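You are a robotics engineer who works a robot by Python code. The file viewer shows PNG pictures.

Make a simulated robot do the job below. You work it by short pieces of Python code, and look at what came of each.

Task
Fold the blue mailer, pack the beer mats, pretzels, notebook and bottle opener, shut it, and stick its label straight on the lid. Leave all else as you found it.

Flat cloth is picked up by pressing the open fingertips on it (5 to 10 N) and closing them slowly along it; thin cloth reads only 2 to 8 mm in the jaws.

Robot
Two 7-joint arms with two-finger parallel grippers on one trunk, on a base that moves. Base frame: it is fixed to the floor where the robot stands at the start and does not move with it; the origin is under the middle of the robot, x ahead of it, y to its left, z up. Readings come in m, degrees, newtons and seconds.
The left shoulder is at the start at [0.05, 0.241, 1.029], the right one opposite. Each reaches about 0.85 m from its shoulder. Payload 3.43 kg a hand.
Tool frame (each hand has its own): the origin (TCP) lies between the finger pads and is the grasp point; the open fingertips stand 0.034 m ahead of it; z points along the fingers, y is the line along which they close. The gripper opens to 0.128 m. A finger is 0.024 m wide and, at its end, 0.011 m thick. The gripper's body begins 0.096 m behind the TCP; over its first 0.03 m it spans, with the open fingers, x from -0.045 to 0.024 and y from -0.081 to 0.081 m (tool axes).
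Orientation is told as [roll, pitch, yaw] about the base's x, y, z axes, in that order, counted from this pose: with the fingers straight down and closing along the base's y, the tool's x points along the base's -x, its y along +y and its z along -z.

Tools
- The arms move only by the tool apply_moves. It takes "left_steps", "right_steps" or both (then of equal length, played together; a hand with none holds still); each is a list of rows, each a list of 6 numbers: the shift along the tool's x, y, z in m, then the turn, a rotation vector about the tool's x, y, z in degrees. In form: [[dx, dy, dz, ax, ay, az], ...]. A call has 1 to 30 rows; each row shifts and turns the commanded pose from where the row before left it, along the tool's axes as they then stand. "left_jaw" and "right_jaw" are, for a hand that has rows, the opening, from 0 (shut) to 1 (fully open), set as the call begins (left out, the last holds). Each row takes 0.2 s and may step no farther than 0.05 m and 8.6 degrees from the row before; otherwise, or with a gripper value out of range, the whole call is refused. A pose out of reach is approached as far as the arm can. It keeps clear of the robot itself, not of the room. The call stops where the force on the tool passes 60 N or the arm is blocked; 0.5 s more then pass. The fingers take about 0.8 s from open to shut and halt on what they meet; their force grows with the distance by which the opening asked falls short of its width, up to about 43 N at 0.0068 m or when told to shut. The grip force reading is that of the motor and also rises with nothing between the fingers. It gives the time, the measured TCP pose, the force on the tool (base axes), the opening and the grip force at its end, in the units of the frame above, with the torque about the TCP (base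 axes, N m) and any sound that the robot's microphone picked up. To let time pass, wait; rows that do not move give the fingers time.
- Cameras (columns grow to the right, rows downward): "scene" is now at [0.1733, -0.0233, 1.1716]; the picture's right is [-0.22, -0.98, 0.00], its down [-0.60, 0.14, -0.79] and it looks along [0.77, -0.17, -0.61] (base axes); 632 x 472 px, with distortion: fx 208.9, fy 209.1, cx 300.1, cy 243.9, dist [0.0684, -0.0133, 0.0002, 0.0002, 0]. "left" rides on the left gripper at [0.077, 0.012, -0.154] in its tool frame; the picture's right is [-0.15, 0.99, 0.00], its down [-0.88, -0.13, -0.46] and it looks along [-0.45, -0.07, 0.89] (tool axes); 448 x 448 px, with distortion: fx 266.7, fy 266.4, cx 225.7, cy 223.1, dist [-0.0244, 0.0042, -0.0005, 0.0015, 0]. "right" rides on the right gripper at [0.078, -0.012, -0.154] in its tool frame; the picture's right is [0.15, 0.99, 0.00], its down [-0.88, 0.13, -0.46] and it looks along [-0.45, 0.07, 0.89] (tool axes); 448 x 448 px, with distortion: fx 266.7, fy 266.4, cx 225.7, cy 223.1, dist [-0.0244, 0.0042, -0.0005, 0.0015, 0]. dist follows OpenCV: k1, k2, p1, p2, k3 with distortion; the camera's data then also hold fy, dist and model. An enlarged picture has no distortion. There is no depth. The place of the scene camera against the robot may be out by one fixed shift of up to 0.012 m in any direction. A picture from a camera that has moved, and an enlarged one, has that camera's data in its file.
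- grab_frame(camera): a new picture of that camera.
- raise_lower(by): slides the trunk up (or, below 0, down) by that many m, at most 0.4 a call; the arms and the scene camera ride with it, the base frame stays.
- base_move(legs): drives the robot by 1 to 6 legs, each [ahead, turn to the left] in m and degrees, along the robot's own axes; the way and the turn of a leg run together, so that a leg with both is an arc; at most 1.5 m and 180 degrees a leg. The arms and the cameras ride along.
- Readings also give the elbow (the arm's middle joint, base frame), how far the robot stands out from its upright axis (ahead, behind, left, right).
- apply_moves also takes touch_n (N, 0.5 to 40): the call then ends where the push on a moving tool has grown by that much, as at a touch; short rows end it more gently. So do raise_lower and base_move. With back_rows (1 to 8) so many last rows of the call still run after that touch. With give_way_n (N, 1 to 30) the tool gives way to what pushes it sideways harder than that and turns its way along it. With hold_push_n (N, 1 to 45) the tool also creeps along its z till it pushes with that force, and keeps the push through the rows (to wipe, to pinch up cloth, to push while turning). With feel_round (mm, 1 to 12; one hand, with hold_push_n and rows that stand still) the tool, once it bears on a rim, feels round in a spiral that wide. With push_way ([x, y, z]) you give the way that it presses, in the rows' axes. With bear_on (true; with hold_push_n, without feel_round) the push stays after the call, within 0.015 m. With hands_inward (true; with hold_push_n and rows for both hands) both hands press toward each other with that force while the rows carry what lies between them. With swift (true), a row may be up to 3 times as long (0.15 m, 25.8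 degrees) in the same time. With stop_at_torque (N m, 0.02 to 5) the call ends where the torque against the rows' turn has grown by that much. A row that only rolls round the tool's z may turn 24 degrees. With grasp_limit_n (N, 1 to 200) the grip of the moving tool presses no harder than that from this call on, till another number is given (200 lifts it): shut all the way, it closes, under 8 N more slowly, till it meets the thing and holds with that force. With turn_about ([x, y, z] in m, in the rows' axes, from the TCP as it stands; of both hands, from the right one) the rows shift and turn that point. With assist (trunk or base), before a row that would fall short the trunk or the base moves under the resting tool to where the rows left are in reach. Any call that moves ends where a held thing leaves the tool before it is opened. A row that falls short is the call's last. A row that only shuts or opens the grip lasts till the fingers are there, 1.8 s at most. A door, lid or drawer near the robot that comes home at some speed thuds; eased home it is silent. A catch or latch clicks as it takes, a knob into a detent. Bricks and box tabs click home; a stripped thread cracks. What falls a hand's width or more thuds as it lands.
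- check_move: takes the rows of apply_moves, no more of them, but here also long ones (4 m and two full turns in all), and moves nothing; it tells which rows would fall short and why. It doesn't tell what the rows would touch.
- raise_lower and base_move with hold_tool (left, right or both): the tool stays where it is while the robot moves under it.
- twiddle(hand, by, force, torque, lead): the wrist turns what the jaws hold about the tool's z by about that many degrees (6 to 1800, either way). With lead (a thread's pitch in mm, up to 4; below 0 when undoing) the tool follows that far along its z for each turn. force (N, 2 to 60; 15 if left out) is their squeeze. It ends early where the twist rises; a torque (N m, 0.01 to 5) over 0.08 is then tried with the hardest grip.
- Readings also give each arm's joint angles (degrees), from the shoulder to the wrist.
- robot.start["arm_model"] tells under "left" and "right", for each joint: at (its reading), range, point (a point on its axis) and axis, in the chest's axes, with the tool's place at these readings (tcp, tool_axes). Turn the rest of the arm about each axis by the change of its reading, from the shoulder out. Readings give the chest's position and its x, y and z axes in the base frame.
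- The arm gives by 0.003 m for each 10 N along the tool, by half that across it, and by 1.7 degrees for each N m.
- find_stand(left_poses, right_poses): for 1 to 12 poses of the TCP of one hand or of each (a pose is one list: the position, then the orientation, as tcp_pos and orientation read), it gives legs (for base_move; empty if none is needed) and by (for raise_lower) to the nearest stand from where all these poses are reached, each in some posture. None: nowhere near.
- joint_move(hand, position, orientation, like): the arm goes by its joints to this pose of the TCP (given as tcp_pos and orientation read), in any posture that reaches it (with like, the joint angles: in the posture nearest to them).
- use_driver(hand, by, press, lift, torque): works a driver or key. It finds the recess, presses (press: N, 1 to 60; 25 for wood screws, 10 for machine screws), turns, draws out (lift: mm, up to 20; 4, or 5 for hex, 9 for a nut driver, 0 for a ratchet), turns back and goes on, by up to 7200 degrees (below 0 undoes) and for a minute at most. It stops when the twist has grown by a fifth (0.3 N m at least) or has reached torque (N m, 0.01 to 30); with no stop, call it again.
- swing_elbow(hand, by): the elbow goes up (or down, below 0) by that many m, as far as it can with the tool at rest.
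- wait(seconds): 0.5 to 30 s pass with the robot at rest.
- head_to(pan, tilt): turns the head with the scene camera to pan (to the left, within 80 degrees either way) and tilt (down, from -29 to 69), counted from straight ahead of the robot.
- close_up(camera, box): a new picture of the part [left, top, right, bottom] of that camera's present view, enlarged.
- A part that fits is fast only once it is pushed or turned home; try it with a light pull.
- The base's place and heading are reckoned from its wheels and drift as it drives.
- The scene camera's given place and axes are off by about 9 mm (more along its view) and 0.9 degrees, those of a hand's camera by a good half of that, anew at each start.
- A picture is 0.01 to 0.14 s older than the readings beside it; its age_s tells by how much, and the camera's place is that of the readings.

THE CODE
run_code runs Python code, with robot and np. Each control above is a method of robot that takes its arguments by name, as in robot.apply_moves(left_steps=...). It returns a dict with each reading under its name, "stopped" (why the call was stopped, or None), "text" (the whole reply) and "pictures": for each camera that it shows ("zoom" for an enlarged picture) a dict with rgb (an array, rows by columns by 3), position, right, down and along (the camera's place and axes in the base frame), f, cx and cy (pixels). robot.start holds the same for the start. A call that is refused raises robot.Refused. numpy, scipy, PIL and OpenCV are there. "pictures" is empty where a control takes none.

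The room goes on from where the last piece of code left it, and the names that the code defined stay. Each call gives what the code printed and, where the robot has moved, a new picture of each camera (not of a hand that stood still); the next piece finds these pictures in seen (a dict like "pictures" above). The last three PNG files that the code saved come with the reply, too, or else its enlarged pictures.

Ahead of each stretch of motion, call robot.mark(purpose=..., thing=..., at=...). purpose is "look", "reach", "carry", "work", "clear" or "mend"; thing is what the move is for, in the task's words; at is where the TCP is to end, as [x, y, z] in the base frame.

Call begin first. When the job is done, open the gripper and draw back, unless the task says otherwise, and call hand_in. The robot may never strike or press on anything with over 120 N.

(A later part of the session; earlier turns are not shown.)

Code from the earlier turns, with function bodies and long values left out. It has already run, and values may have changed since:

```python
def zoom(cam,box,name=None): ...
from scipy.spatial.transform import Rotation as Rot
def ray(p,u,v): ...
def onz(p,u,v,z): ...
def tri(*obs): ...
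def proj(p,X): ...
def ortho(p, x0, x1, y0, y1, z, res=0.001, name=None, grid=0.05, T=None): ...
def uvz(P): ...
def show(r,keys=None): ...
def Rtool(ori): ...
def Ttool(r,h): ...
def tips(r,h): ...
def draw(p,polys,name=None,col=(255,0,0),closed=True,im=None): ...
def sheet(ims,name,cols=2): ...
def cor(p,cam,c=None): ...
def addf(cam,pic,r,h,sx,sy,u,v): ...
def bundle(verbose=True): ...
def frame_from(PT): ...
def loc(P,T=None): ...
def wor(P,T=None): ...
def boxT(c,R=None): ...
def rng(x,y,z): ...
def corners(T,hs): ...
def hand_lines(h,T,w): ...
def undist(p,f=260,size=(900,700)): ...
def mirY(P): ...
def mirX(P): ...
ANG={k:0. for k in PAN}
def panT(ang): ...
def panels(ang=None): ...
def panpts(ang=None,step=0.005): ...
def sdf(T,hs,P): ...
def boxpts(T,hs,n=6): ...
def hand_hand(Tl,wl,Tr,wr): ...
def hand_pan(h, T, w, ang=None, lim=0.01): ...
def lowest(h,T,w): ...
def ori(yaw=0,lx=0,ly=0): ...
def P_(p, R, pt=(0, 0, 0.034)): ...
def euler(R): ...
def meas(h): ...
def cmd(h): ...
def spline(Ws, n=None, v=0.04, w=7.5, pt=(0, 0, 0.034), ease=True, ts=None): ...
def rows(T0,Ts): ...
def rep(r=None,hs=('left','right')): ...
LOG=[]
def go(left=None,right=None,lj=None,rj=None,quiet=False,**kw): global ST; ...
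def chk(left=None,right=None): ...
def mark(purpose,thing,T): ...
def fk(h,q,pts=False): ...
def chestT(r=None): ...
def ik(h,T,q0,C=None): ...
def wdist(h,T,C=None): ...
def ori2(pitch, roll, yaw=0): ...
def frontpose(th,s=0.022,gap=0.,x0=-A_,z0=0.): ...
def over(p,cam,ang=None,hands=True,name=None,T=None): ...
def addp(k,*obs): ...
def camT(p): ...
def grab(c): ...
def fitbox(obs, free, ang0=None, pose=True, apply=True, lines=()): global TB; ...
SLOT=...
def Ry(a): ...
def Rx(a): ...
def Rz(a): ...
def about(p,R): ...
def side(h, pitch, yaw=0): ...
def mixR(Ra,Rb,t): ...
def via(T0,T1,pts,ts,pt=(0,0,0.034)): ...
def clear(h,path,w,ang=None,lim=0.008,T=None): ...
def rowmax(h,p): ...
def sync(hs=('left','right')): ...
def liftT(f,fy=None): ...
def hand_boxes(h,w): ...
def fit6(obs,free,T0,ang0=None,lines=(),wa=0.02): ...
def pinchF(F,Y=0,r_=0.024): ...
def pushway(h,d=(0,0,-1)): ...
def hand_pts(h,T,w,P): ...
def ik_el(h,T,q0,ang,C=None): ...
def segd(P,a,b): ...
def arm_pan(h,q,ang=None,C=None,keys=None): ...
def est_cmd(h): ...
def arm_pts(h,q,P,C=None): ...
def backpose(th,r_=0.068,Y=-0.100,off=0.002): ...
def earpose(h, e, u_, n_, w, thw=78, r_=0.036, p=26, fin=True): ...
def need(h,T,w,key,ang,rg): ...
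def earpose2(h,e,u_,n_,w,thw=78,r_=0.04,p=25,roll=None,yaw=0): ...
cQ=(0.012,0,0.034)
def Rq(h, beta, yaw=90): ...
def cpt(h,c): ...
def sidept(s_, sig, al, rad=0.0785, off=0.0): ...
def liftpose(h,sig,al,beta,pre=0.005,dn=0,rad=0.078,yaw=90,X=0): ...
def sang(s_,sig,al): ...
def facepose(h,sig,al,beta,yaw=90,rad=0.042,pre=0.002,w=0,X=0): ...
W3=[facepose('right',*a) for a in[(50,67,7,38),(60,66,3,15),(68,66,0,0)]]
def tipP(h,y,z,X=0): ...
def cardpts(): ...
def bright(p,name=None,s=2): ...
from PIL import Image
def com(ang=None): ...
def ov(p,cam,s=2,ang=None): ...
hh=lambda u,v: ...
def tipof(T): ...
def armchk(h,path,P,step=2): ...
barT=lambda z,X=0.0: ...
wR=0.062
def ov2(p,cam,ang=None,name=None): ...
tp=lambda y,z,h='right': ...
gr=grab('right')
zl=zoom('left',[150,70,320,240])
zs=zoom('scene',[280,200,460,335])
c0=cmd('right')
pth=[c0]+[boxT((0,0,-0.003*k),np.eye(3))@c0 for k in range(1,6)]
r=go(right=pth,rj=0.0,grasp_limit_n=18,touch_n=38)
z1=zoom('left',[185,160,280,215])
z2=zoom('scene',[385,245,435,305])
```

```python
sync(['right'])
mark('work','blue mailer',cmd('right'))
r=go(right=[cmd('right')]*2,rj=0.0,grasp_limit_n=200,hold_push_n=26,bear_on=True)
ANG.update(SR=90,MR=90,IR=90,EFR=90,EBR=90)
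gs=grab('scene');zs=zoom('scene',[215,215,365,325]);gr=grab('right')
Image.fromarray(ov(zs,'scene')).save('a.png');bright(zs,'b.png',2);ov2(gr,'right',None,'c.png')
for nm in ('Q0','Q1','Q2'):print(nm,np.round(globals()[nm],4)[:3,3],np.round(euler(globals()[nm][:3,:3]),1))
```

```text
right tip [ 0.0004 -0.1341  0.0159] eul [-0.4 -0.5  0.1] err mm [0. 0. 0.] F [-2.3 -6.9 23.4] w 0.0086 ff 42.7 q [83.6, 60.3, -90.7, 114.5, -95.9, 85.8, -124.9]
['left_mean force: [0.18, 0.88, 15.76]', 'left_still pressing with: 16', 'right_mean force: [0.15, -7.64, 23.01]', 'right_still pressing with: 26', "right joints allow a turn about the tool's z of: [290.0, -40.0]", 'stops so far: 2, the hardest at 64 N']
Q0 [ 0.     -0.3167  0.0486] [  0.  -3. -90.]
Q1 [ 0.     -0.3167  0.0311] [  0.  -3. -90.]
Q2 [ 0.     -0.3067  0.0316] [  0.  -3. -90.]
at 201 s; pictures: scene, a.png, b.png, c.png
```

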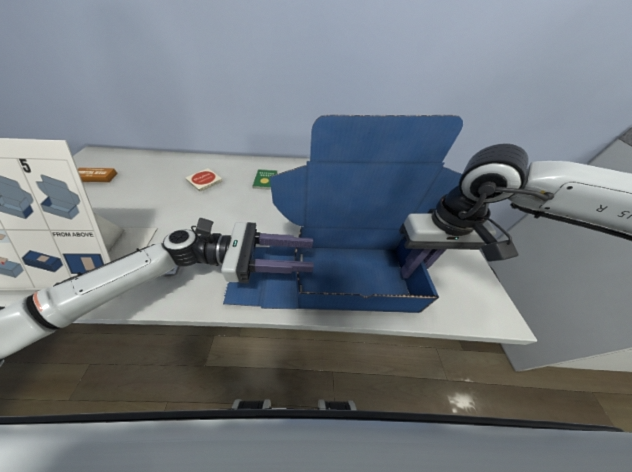

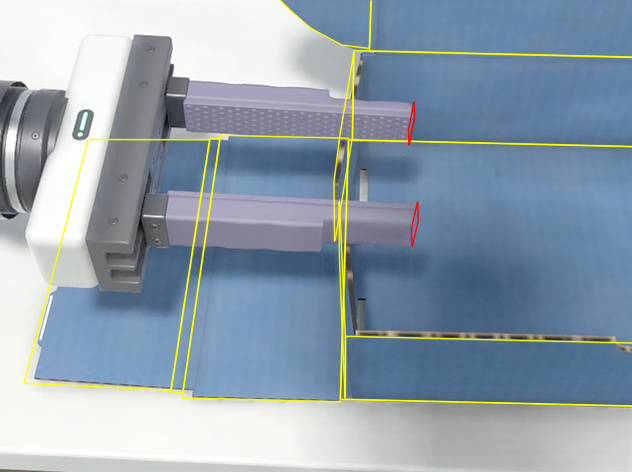

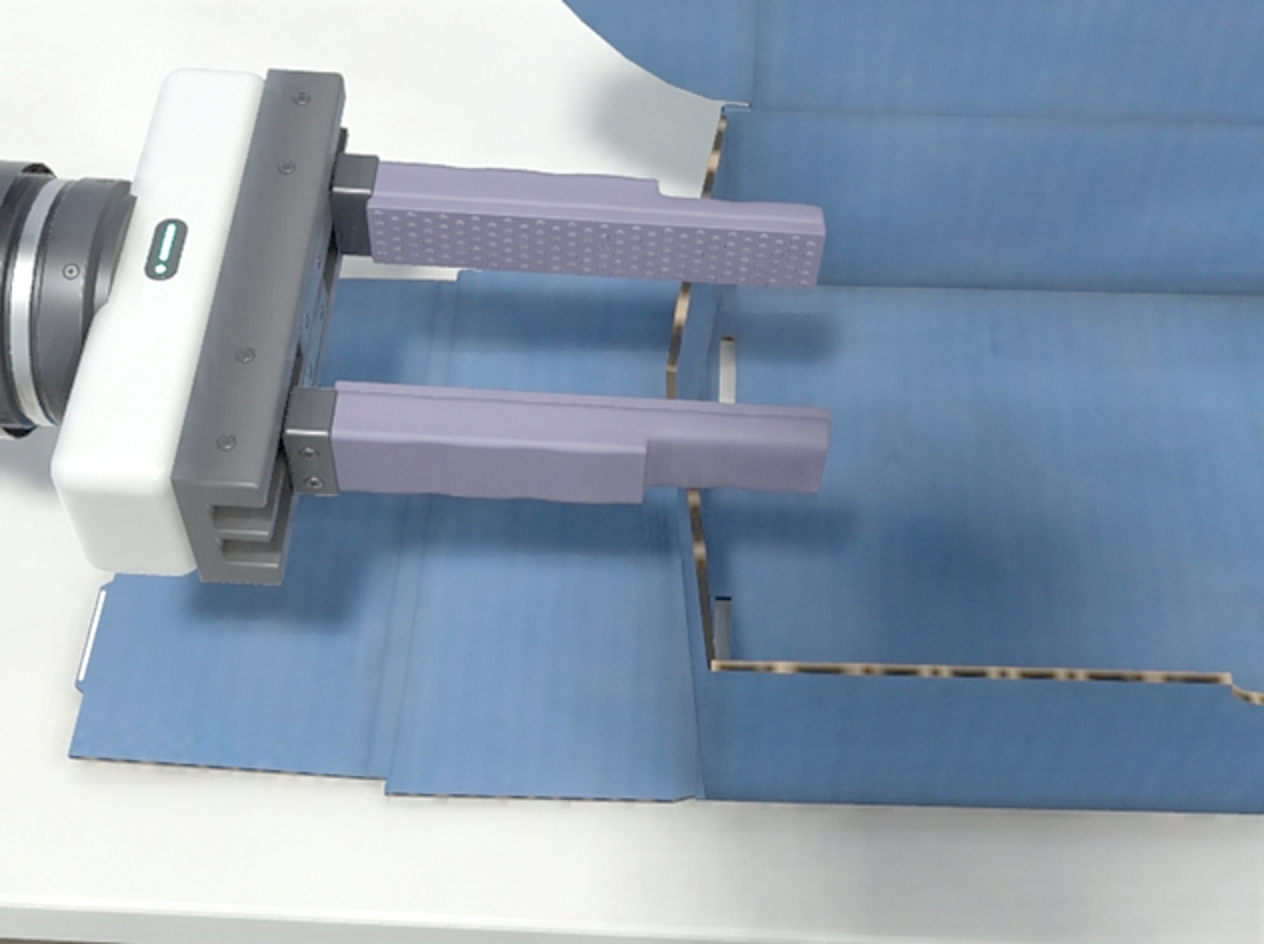

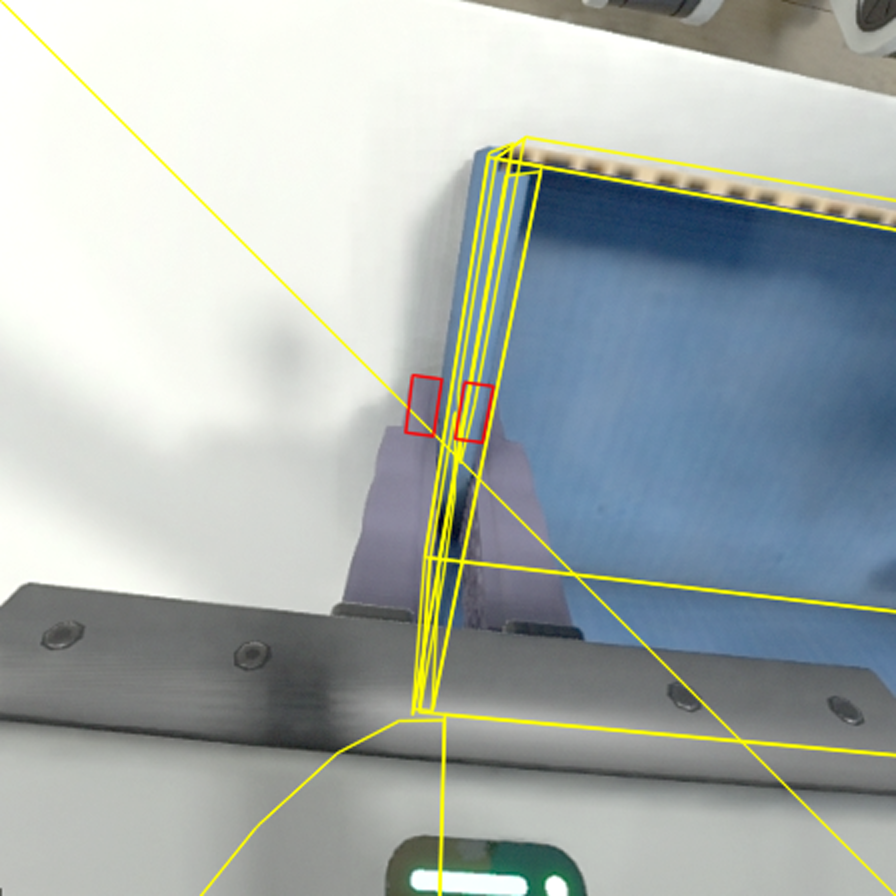

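```python
obs=[('scene',zs,*hh(728,338),'base',SLOT['BLf']),('scene',zs,*hh(723,598),'base',SLOT['FLf']),('scene',zs,*hh(70,756),'IL',(-0.082,0.302)),('scene',zs,*hh(386,793),'SL',(-0.088,0.217)),('scene',zs,*hh(459,271),'SL',(0.088,0.217)),
('scene',zs,*hh(712,665),'F',(-0.169,0.131,-0.00125)),('scene',zs,*hh(722,112),'B',(0.167,0.131,-0.00125)),('right',gr,*hh(505,157),'F',(-0.169,-0.131,-0.00125))]
fitbox(obs,['F','B'],apply=True);print(np.round(tipof(meas('right')),4))
est_cmd('left');c0=cmd('left');print(np.round(tipof(c0),4))
Q0=P_((0,0.3075,0.012),Rq('left',-3),cQ)
Wt=via(c0,Q0,[(0,0.103,0.097),(0,0.15,0.102),(0,0.25,0.075),(0,0.305,0.04)],[0.02,0.2,0.6,0.9])
pa=spline(Wt)
print(len(pa),clear('left',pa[2:],0.055,lim=0.015))
print(armchk('left',pa,cardpts(),1))
print(min(hand_pts('left',T,0.05,cardpts()) for T in pa))
LS=[liftpose('left',s,a,b) for s,a,b in[(0.5,4,-3),(4,46,5)]]+[facepose('left',*x) for x in[(3,54,22,90,.069),(3,58,34,90,.055),(4,61,36,90,.044),(13,65,30),(25,68,22,85),(37,68,14,68)]]
print(armchk('left',pa+LS,cardpts(),1)[len(pa):])
print(chk(pa))
print([np.round(tipof(T),3) for T in W3] if isinstance(W3,list) else W3, [np.round(euler(T[:3,:3]),0) for T in W3])
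```

```text
shift [ 0.0013 -0.0047  0.1189] {'F': np.float64(90.2), 'B': np.float64(92.0)} res mm [ 0.5 -0.8  0.9 -0.2 -1.   2.3 -0.9 -0.1 -1.5 -0.9  0.  -1.1  0.1  0.  -1.6 -1. ]
[-0.0012 -0.1294  0.0159]
[-0.      0.1027  0.0768]
14 {'IL': (0.0132, 'tip+', 11)}
[(0.085, 0.067, 0.0, 0.42), (0.088, 0.094, 0.0, 0.41), (0.09, 0.124, 0.0, 0.39), (0.094, 0.136, 0.0, 0.38), (0.1, 0.143, 0.0, 0.38), (0.105, 0.148, 0.0, 0.37), (0.113, 0.15, 0.0, 0.37), (0.121, 0.15, 0.0, 0.37), (0.128, 0.146, 0.0, 0.37), (0.133, 0.139, 0.0, 0.37), (0.128, 0.129, 0.0, 0.37), (0.121, 0.116, 0.0, 0.37), (0.114, 0.103, 0.0, 0.37), (0.11, 0.096, 0.0, 0.38), (0.109, 0.096, 0.0, 0.38)]
(0.0827, 'wrist')
[(0.107, 0.087, 0.0, 0.38), (0.119, 0.102, 0.0, 0.38), (0.128, 0.136, 0.0, 0.37), (0.108, 0.156, 0.0, 0.37), (0.105, 0.154, 0.0, 0.38), (0.123, 0.128, 0.0, 0.37), (0.115, 0.102, 0.0, 0.37), (0.12, 0.087, 0.0, 0.38), (0.12, 0.087, 0.0, 0.38)]
every row is in reach
[array([ 0.   , -0.184,  0.104]), array([ 0.   , -0.163,  0.11 ]), array([ 0.   , -0.145,  0.112])] [array([  6.,   4., -38.]), array([  3.,   1., -15.]), array([0., 0., 0.])]
at 201 s; pictures: scene
```

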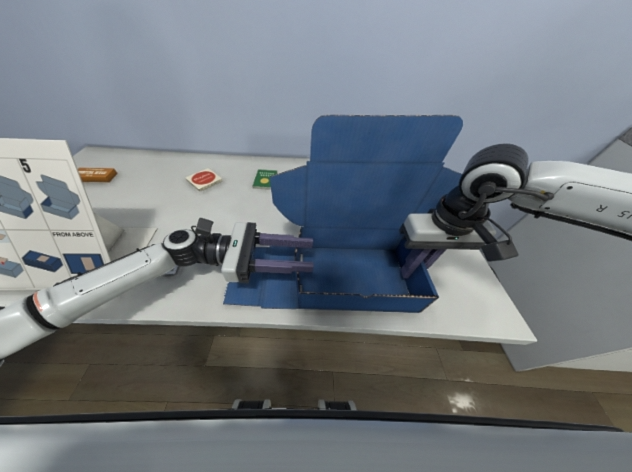

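```python
mark('reach','blue mailer',Q0)
r=go(left=pa);rep(hs=['right'])
gl=grab('left');zs=zoom('scene',[200,215,350,325])
ov2(gl,'left',None,'a.png');bright(gl,'b.png',2);Image.fromarray(ov(zs,'scene')).save('c.png')
print(cpt('left',cQ))
```

```text
left tip [-0.0008  0.323   0.0142] eul [ 0.  -3.7 90.3] err mm [-0.8  3.1  1.5] F [ 0.7 -0.3  0. ] w 0.0541 ff 0.1 q [87.1, 42.6, -94.3, 111.8, 84.4, -88.6, 159.3]
['right_still pressing with: 26', "left joints allow a turn about the tool's z of: [330.0, -10.0]", 'stops so far: 2, the hardest at 64 N']
right tip [-0.0011 -0.1293  0.0159] eul [-0.4 -0.5 -0. ] err mm [0.  0.1 0. ] F [-3.  -6.7 25.7] w 0.0086 ff 42.7 q [84.0, 60.4, -90.4, 114.8, -95.5, 86.3, -124.8]
['right_still pressing with: 26', "left joints allow a turn about the tool's z of: [330.0, -10.0]", 'stops so far: 2, the hardest at 64 N']
[-0.0007  0.311   0.0134]
at 204 s; pictures: scene, left, a.png, b.png, c.png
```

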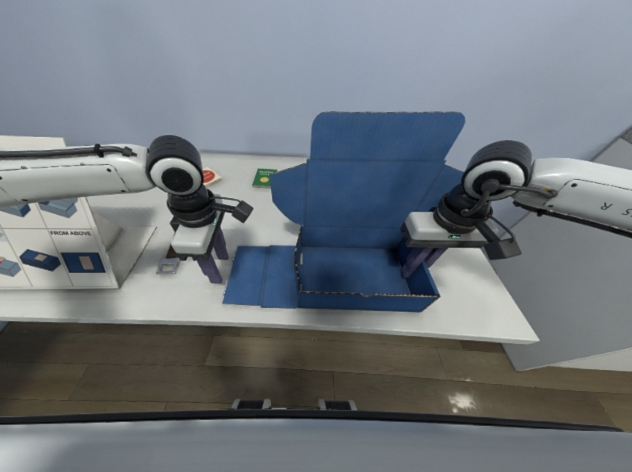

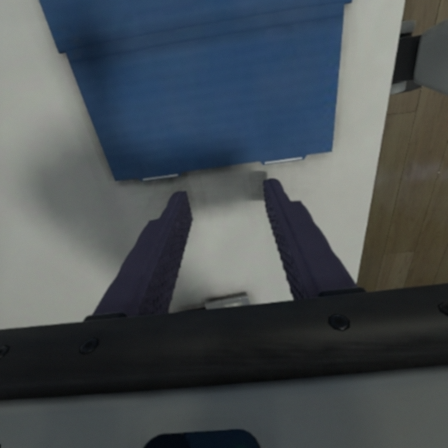

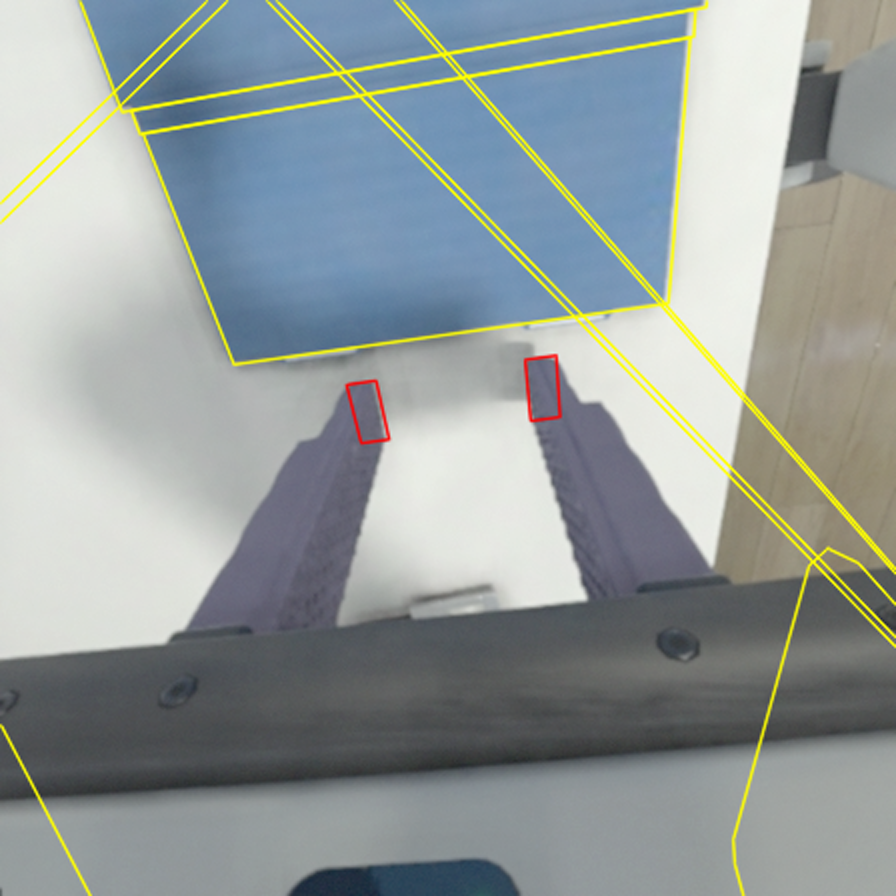

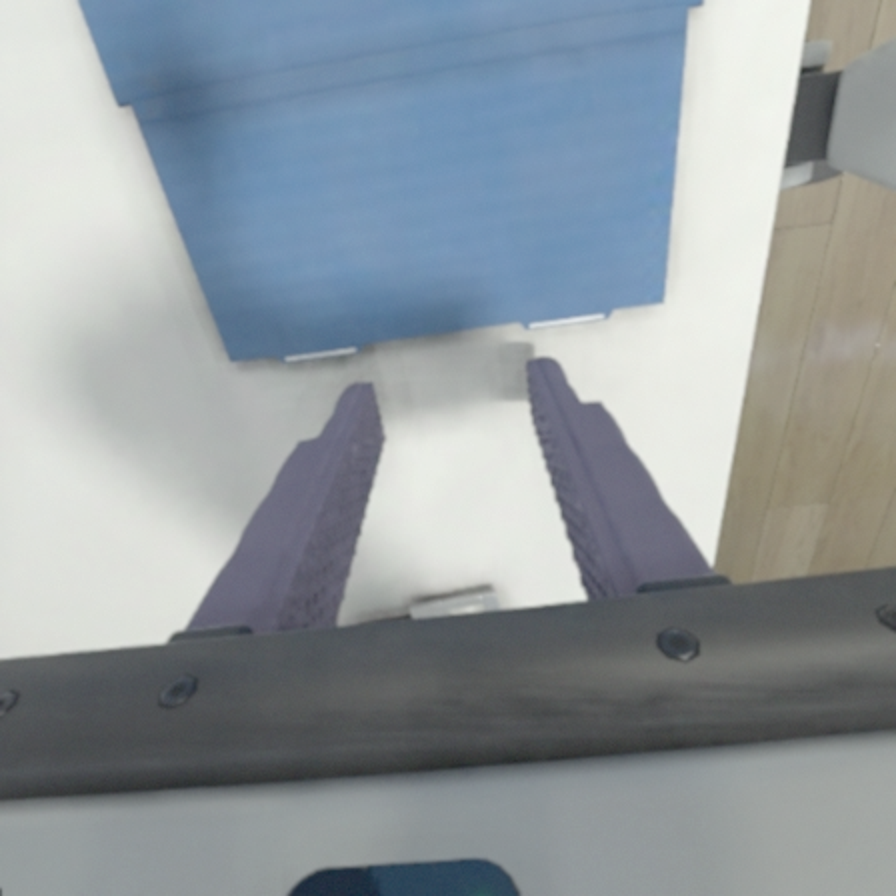

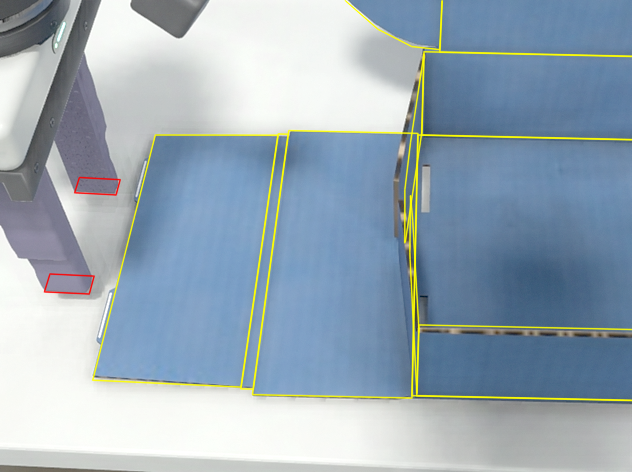

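```python
Rq3=Rq('left',-3)
Q1=P_((0,0.3045,-0.0045),Rq3,cQ);Q2=P_((0,0.294,-0.004),Rq3,cQ)
mark('reach','blue mailer',Q1)
r=go(left=spline([cmd('left'),Q1],n=5),lj=0.0,grasp_limit_n=200);print(cpt('left',cQ))
mark('work','blue mailer',Q2)
r=go(left=spline([Q1,Q2],n=3));print(cpt('left',cQ));rep(hs=['right'])
```

```text
left tip [-0.0011  0.3173 -0.0015] eul [-0.  -3.6 90.3] err mm [-1.1  0.4  2.3] F [-0.6  0.9  0.7] w 0.0 ff 34.1 q [85.2, 41.7, -95.1, 111.0, 82.5, -87.2, 159.7]
['right_still pressing with: 26', "left joints allow a turn about the tool's z of: [330.0, -10.0]", 'stops so far: 2, the hardest at 64 N']
[-0.001   0.3053 -0.0023]
left tip [-0.0001  0.3123 -0.0029] eul [-0.  -4.3 90.5] err mm [-0.   5.6  0.4] F [2.3 9.5 2.5] w 0.0 ff 33.1 q [85.1, 40.1, -95.0, 110.3, 82.3, -87.8, 160.9]
['right_still pressing with: 26', "left joints allow a turn about the tool's z of: [330.0, -10.0]", 'stops so far: 2, the hardest at 64 N']
[ 0.      0.3004 -0.0038]
right tip [-0.0011 -0.1292  0.0159] eul [-0.4 -0.5 -0. ] err mm [0.1 0.2 0. ] F [-1.6 -9.7 25.2] w 0.0086 ff 43.0 q [84.0, 60.5, -90.4, 114.8, -95.5, 86.2, -124.9]
['right_still pressing with: 26', "left joints allow a turn about the tool's z of: [330.0, -10.0]", 'stops so far: 2, the hardest at 64 N']
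at 206 s; pictures: scene, left
```

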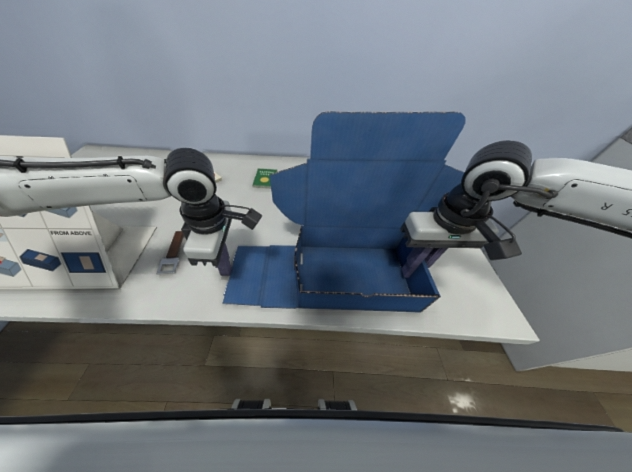

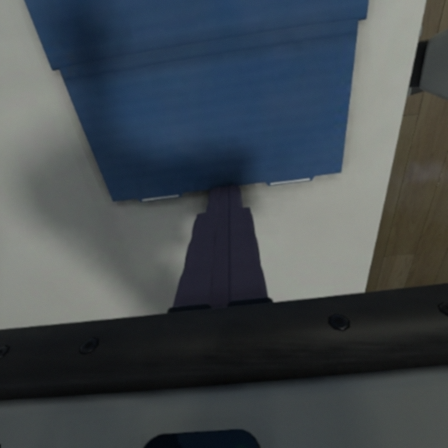

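```python
def chain(T,rws):
    o=[]
    for r_ in rws:
        T=T@boxT(r_[:3],Rot.from_rotvec(np.radians(r_[3:])).as_matrix());o.append(T)
    return o
def mirT(T):
    M=np.diag([1,-1,1,1.]);return M@T@M
Q2r=P_((0,-0.2965,-0.003),Rq('right',-3),cQ);print(np.round(Q2r[:3,3],4))
p43=chain(Q2r,LOG[43][0]['right_steps']);p44=chain(p43[-1],LOG[44][0]['right_steps']);p45=chain(p44[-1],LOG[45][0]['right_steps']);p46=chain(p45[-1],LOG[46][0]['right_steps'])
for nm,pp_ in(('43',p43),('44',p44),('45',p45),('46',p46)):
    print(nm)
    for T in pp_:
        Tm_=mirT(T);print(np.round(Tm_[:3,3]+Tm_[:3,:3]@np.array(cQ),4),np.round(euler(Tm_[:3,:3]),1))
print(np.round(liftpose('left',4,46,5)[:3,3],4),np.round(mirT(p43[-1])[:3,3],4))
```

```text
[ 0.     -0.3067  0.0316]
43
[0.     0.2965 0.0007] [ 0. -3. 90.]
[0.     0.2962 0.0078] [ 0. -3. 90.]
[0.    0.295 0.016] [ 0. -3. 90.]
[0.     0.2931 0.0241] [ 0.  -2.2 90. ]
[0.     0.2904 0.032 ] [ 0.  -1.4 90. ]
[0.     0.2871 0.0396] [ 0.  -0.2 90. ]
[0.     0.2829 0.0472] [ 0.   1.1 90. ]
[0.     0.2787 0.0534] [ 0.   2.4 90. ]
[0.     0.2747 0.0587] [ 0.  4. 90.]
[0.     0.2713 0.0626] [-0.   5.3 90. ]
[0.     0.2694 0.0643] [ 0.  6. 90.]
[0.     0.2694 0.0643] [ 0.  6. 90.]
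[0.     0.2694 0.0643] [ 0.  6. 90.]
44
[0.     0.2686 0.0646] [ 0.   7.7 90. ]
[0.     0.2668 0.065 ] [ 0. 11. 90.]
[0.     0.2644 0.0651] [ 0.  14.9 90. ]
[0.     0.2618 0.065 ] [-0.  18.8 90. ]
[0.     0.259  0.0645] [-0.  22.6 90. ]
[0.     0.2565 0.063 ] [-0.  26.5 90. ]
[0.     0.2534 0.0598] [-0.  30.4 90. ]
[0.     0.2477 0.0544] [-0.  34.3 90. ]
[0.     0.2349 0.0514] [-0.  33.9 90. ]
[0.     0.2275 0.0633] [-0.  30.1 90. ]
[-0.0004  0.2197  0.0718] [-0.9 26.8 87.7]
[-0.0009  0.2126  0.0791] [-1.7 23.4 85.6]
[-0.0014  0.2076  0.0837] [-2.5 21.  82.6]
[-0.0022  0.2033  0.0877] [-3.4 19.2 79. ]
[-0.0029  0.1995  0.0912] [-4.1 17.3 75.4]
[-0.0036  0.1967  0.0936] [-4.7 15.4 71.9]
[-0.0042  0.1951  0.0945] [-5.2 13.8 68.9]
[-0.0045  0.1947  0.0945] [-5.3 13.  67.4]
[-0.0045  0.1947  0.0945] [-5.3 13.  67.4]
[-0.0045  0.1947  0.0945] [-5.3 13.  67.4]
45
[-0.0051  0.1928  0.0963] [-5.7 12.1 64.2]
[-0.0062  0.1893  0.0996] [-6.2 10.6 58.2]
[-0.0074  0.1852  0.1034] [-6.6  8.7 51.1]
[-0.0086  0.1812  0.1071] [-6.7  6.7 44.2]
[-0.0095  0.1774  0.1109] [-6.3  5.  37.2]
[-0.0104  0.1736  0.1148] [-5.6  3.6 30.2]
[-0.011   0.1698  0.1186] [-4.7  2.3 23.2]
[-0.0115  0.1655  0.1219] [-3.7  1.1 16.2]
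[-0.0118  0.1607  0.1249] [-2.1  0.5  9.1]
[-0.012   0.1561  0.1272] [-0.7  0.1  3.2]
[-0.012   0.1536  0.1283] [0. 0. 0.]
46
[-0.012   0.1517  0.1271] [0. 0. 0.]
[-0.012   0.1481  0.1248] [0. 0. 0.]
[-0.012   0.1439  0.122 ] [0. 0. 0.]
[-0.012   0.1403  0.1197] [0. 0. 0.]
[-0.012   0.1383  0.1184] [0. 0. 0.]
[-0.012   0.1383  0.1184] [0. 0. 0.]
[-0.012   0.1383  0.1184] [0. 0. 0.]
[0.    0.284 0.099] [0.     0.2849 0.0968]
at 206 s; pictures: none, as the robot has not moved
```

```python
offs=np.linspace(-0.0025,-0.001,11)
pL1=[boxT((0,o,0),np.eye(3))@mirT(T) for o,T in zip(offs,p43[:11])]
mark('work','blue mailer',pL1[-1])
r=go(left=pL1);print(cpt('left',cQ));rep(hs=['right'])
zs=zoom('scene',[180,190,340,325]);Image.fromarray(ov(zs,'scene',ang=sang(1,4,46))).save('c.png')
```

```text
left tip [0.0011 0.2846 0.0656] eul [ 0.1  5.1 90.4] err mm [1.1 3.7 2.7] F [0.1 3.3 1.2] w 0.0 ff 33.4 q [88.4, 43.3, -86.5, 112.2, 91.8, -88.0, 158.7]
['right_still pressing with: 26', "left joints allow a turn about the tool's z of: [330.0, -10.0]", 'stops so far: 2, the hardest at 64 N']
[0.0011 0.2727 0.0667]
right tip [-0.0011 -0.1291  0.0159] eul [-0.4 -0.5 -0. ] err mm [0.1 0.3 0. ] F [-2.2 -7.1 26. ] w 0.0086 ff 43.2 q [84.0, 60.4, -90.4, 114.8, -95.5, 86.3, -124.9]
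['right_still pressing with: 26', "left joints allow a turn about the tool's z of: [330.0, -10.0]", 'stops so far: 2, the hardest at 64 N']
at 209 s; pictures: scene, left, c.png
```

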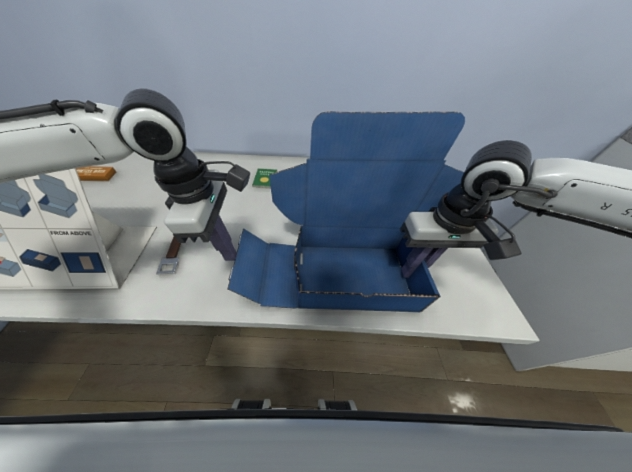

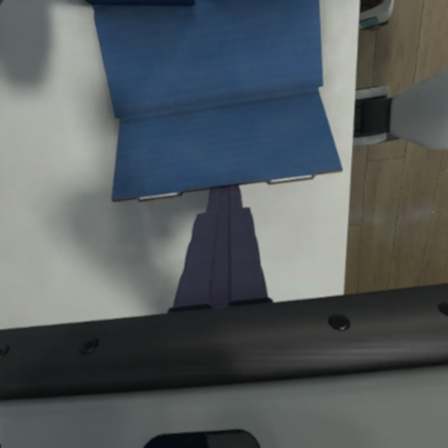

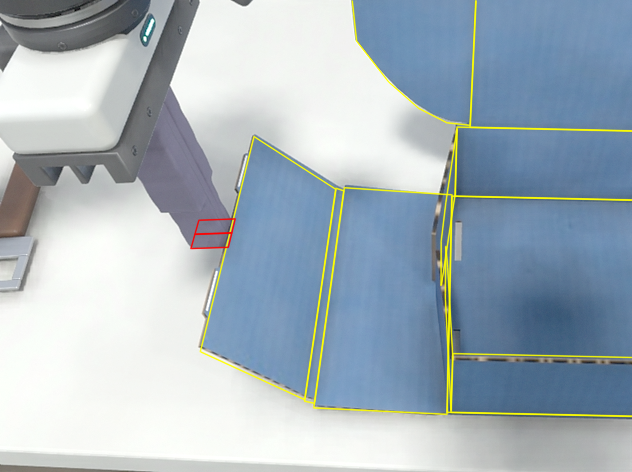

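```python
src=[mirT(T) for T in p44[:16]+p45[1:]]
offs=np.linspace(-0.001,-0.001,len(src))
pL2=[boxT((0,o,0),np.eye(3))@T for o,T in zip(offs,src)]
print(len(pL2),np.abs(np.array(rows(cmd('left'),pL2))).max(0).round(3),np.linalg.norm(np.array(rows(cmd('left'),pL2))[:,3:],axis=1).max())
# keep the turn per row inside the limit
Ws_=[cmd('left')]+pL2
pL2=spline(Ws_,n=27,ts=np.r_[0,np.cumsum([max(0.8,np.degrees(Rot.from_matrix(a[:3,:3].T@b[:3,:3]).magnitude())/7) for a,b in zip(Ws_[:-1],Ws_[1:])])])
print(np.linalg.norm(np.array(rows(cmd('left'),pL2))[:,3:],axis=1).max(),min(hand_hand(T,0,meas('right'),0.009)[0] for T in pL2[-3:]))
print(clear('left',pL2,0,{'SL':0,'ML':0,'IL':0},lim=0.015))
print(chk(pL2))
```

```text
26 [ 0.015  0.007  0.01   1.644  3.872 13.765] 14.312401880535294
6.494766574759976 0.1652
{}
every row is in reach
at 209 s; pictures: scene
```

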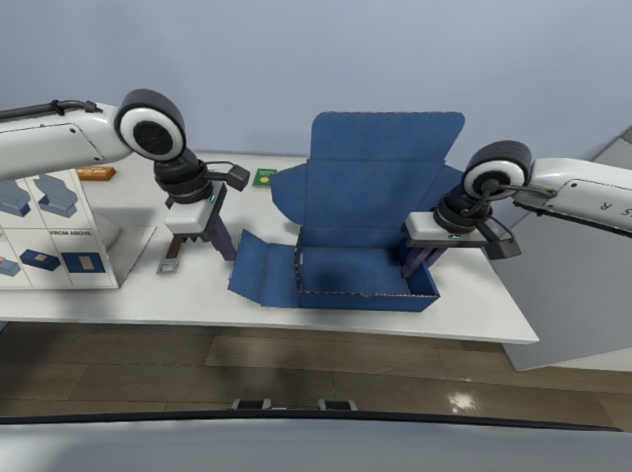

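```python
mark('work','blue mailer',pL2[-1])
r=go(left=pL2);print(np.round(tipof(meas('left')),4));rep(hs=['right'])
a_=sang(1,74,33)
gl=grab('left');ov2(gl,'left',a_,'a.png')
zs=zoom('scene',[220,180,380,325]);Image.fromarray(ov(zs,'scene',ang=a_)).save('c.png')
```

```text
left tip [0.0014 0.1538 0.128 ] eul [ 0.9  0.2 -0.1] err mm [ 1.6  0.7 -0.3] F [0.9 0.5 0.4] w 0.0 ff 33.4 q [95.9, 14.6, -84.4, 95.6, 96.6, -97.4, 81.0]
['right_still pressing with: 26', "left joints allow a turn about the tool's z of: [250.0, -90.0]", 'stops so far: 2, the hardest at 64 N']
[0.0014 0.1538 0.128 ]
right tip [-0.0012 -0.1285  0.0169] eul [-0.4 -0.5  0.1] err mm [-0.   0.9  1. ] F [-4.1 -7.  25.3] w 0.0086 ff 43.3 q [83.8, 60.4, -90.5, 114.8, -95.7, 86.1, -124.9]
['right_still pressing with: 26', "left joints allow a turn about the tool's z of: [250.0, -90.0]", 'stops so far: 2, the hardest at 64 N']
at 215 s; pictures: scene, left, a.png, c.png
```

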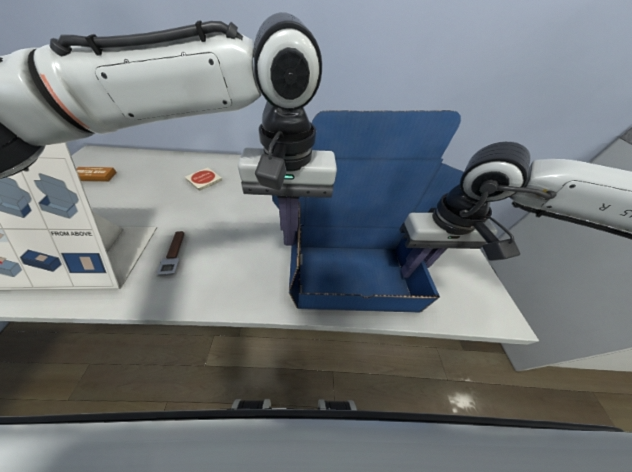

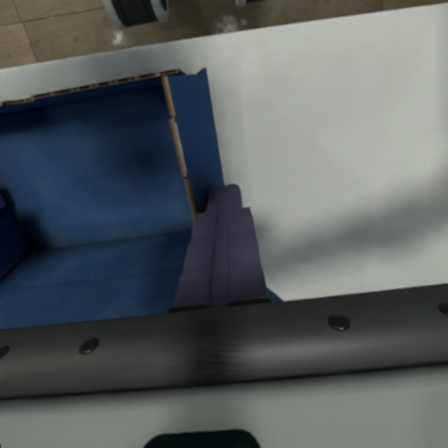

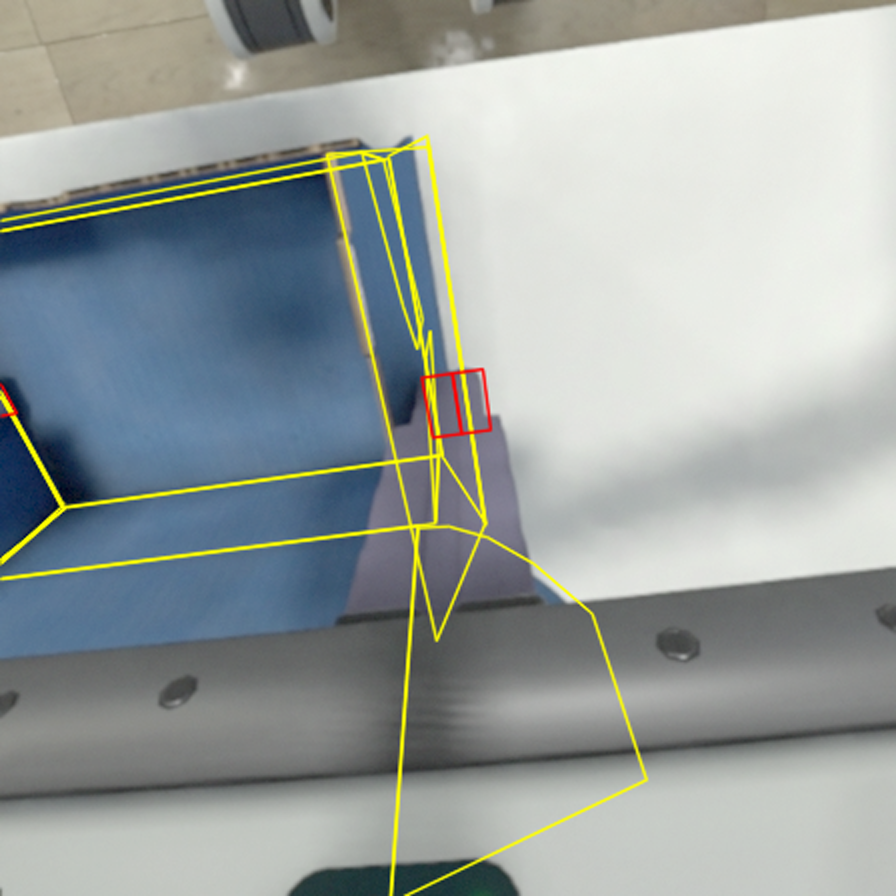

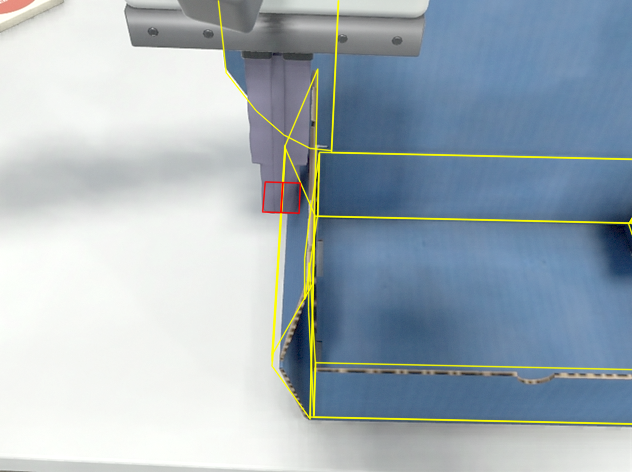

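```python
ANG.update(F=87.5,B=87.5,EBL=89,EFL=89)
seq=[(89,50,0.047,0.002),(90,62,0.046,0.002),(90,73,0.046,0.002),(90,85,0.048,0.001)]
FsL=[facepose('left',s,a,0,0,rd,pre,wR) for s,a,rd,pre in seq]
for T in FsL:print(np.round(tipof(T),4))
pe=spline([cmd('left')]+FsL,n=10,ts=[0,4,6,8,10])
print(chk(pe))
mark('work','blue mailer',FsL[-1])
r=go(left=pe,lj=wR);rep(hs=['right'])
a_=sang(1,90,85)
gl=grab('left');ov2(gl,'left',a_,'a.png');bright(gl,'b.png',2)
zs=zoom('scene',[250,190,410,325]);bright(zs,'c.png',2)
```

```text
[0.     0.1383 0.1184]
[0.     0.1312 0.1088]
[0.     0.1273 0.1002]
[0.     0.1191 0.0915]
every row is in reach
left tip [0.0004 0.1196 0.0893] eul [ 0.8  0.2 -0.1] err mm [ 0.5 -0.  -2.2] F [-0.   2.6  1.5] w 0.062 ff 0.1 q [93.9, 9.1, -88.0, 91.9, 94.1, -93.3, 82.4]
['right_still pressing with: 26', "left joints allow a turn about the tool's z of: [250.0, -90.0]", 'stops so far: 2, the hardest at 64 N']
right tip [-0.0012 -0.1285  0.0169] eul [-0.5 -0.5  0.1] err mm [-0.   0.9  1. ] F [-1.5 -6.6 25.2] w 0.0086 ff 42.7 q [84.1, 60.3, -90.3, 114.8, -95.4, 86.4, -124.9]
['right_still pressing with: 26', "left joints allow a turn about the tool's z of: [250.0, -90.0]", 'stops so far: 2, the hardest at 64 N']
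at 217 s; pictures: scene, left, a.png, b.png, c.png
```

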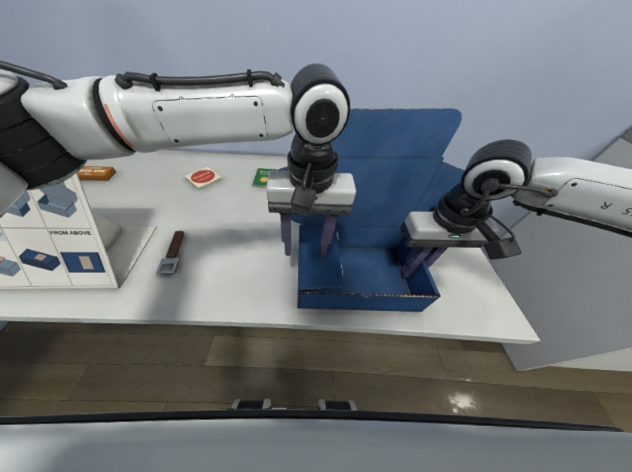

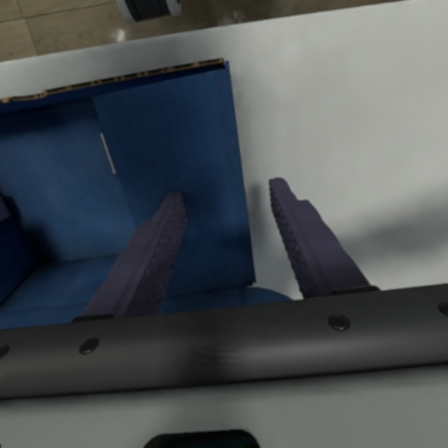

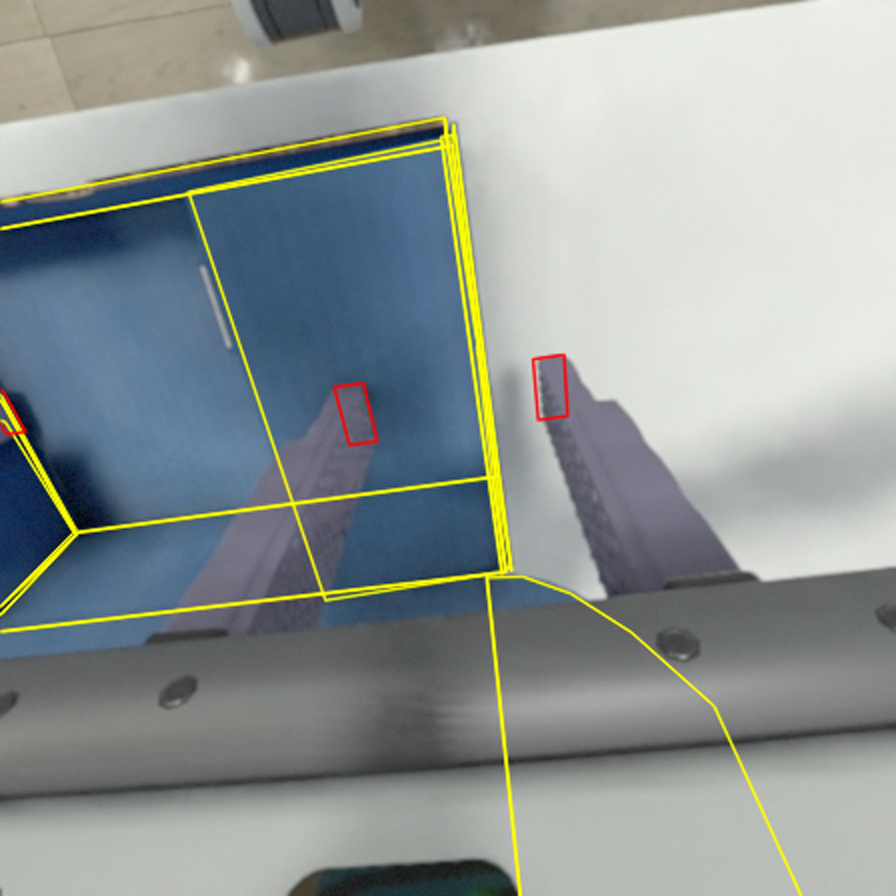

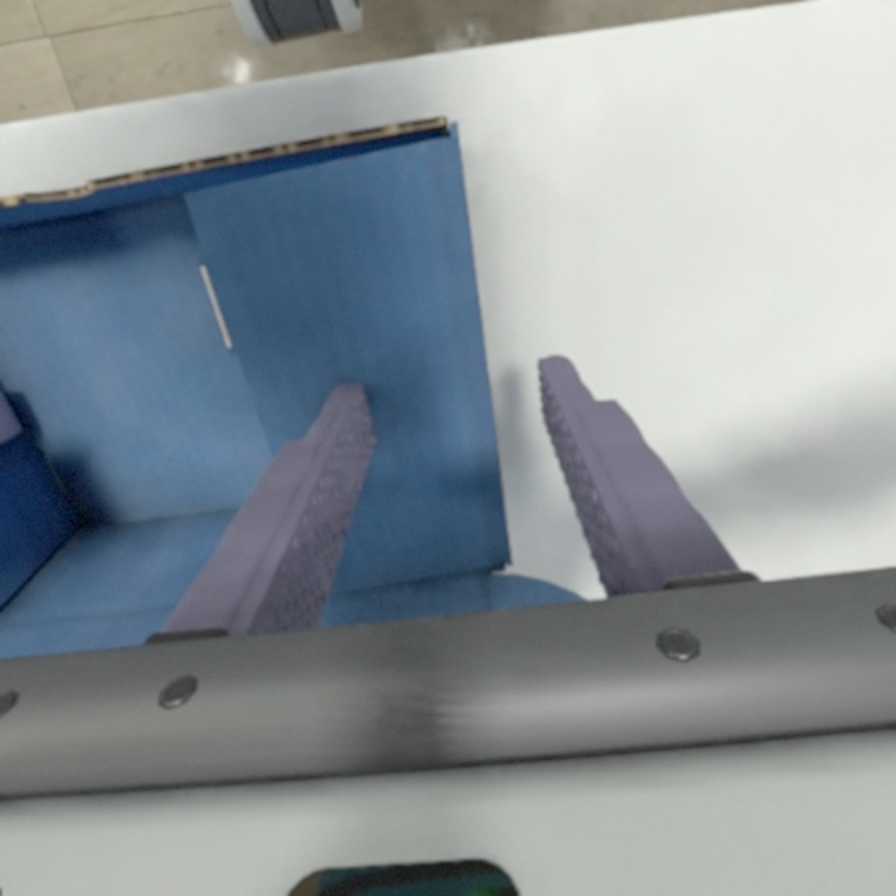

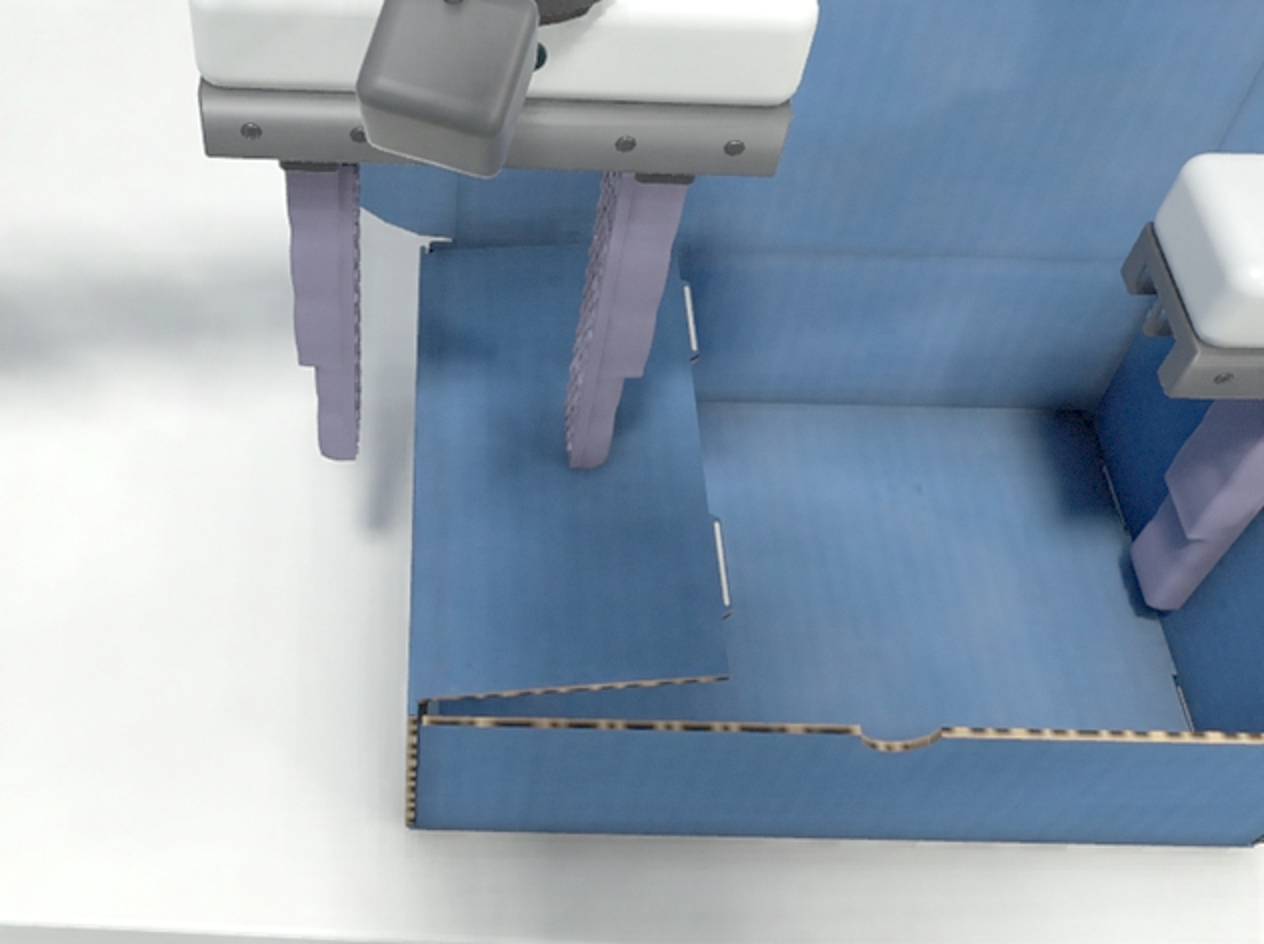

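```python
pth=[tp(*x) for x in[(0.115,0.089),(0.111,0.085),(0.1095,0.079),(0.109,0.072),(0.1085,0.064),(0.1085,0.056),(0.1085,0.048),(0.109,0.042),(0.112,0.037),(0.118,0.031),(0.124,0.026),(0.1285,0.022)]]
mark('work','blue mailer',pth[-1])
r=go(left=pth,touch_n=16);rep(hs=['right'])
gl=grab('left');bright(gl,'b.png',2)
zs=zoom('scene',[250,190,410,325]);bright(zs,'c.png',2)
```

```text
left tip [-0.0009  0.131   0.0211] eul [ 0.6  0.2 -0.1] err mm [-0.8  2.1 -0.9] F [-0.  -2.   1.8] w 0.0622 ff 1.1 q [87.1, 11.2, -92.7, 93.9, 87.1, -87.6, 82.2]
['right_still pressing with: 26', "left joints allow a turn about the tool's z of: [250.0, -90.0]", 'stops so far: 2, the hardest at 64 N']
right tip [-0.0012 -0.1284  0.0169] eul [-0.4 -0.5 -0. ] err mm [-0.  1.  1.] F [-2.1 -5.6 25.2] w 0.0086 ff 42.9 q [84.1, 60.3, -90.3, 114.8, -95.4, 86.5, -124.8]
['right_still pressing with: 26', "left joints allow a turn about the tool's z of: [250.0, -90.0]", 'stops so far: 2, the hardest at 64 N']
at 221 s; pictures: scene, left, b.png, c.png
```

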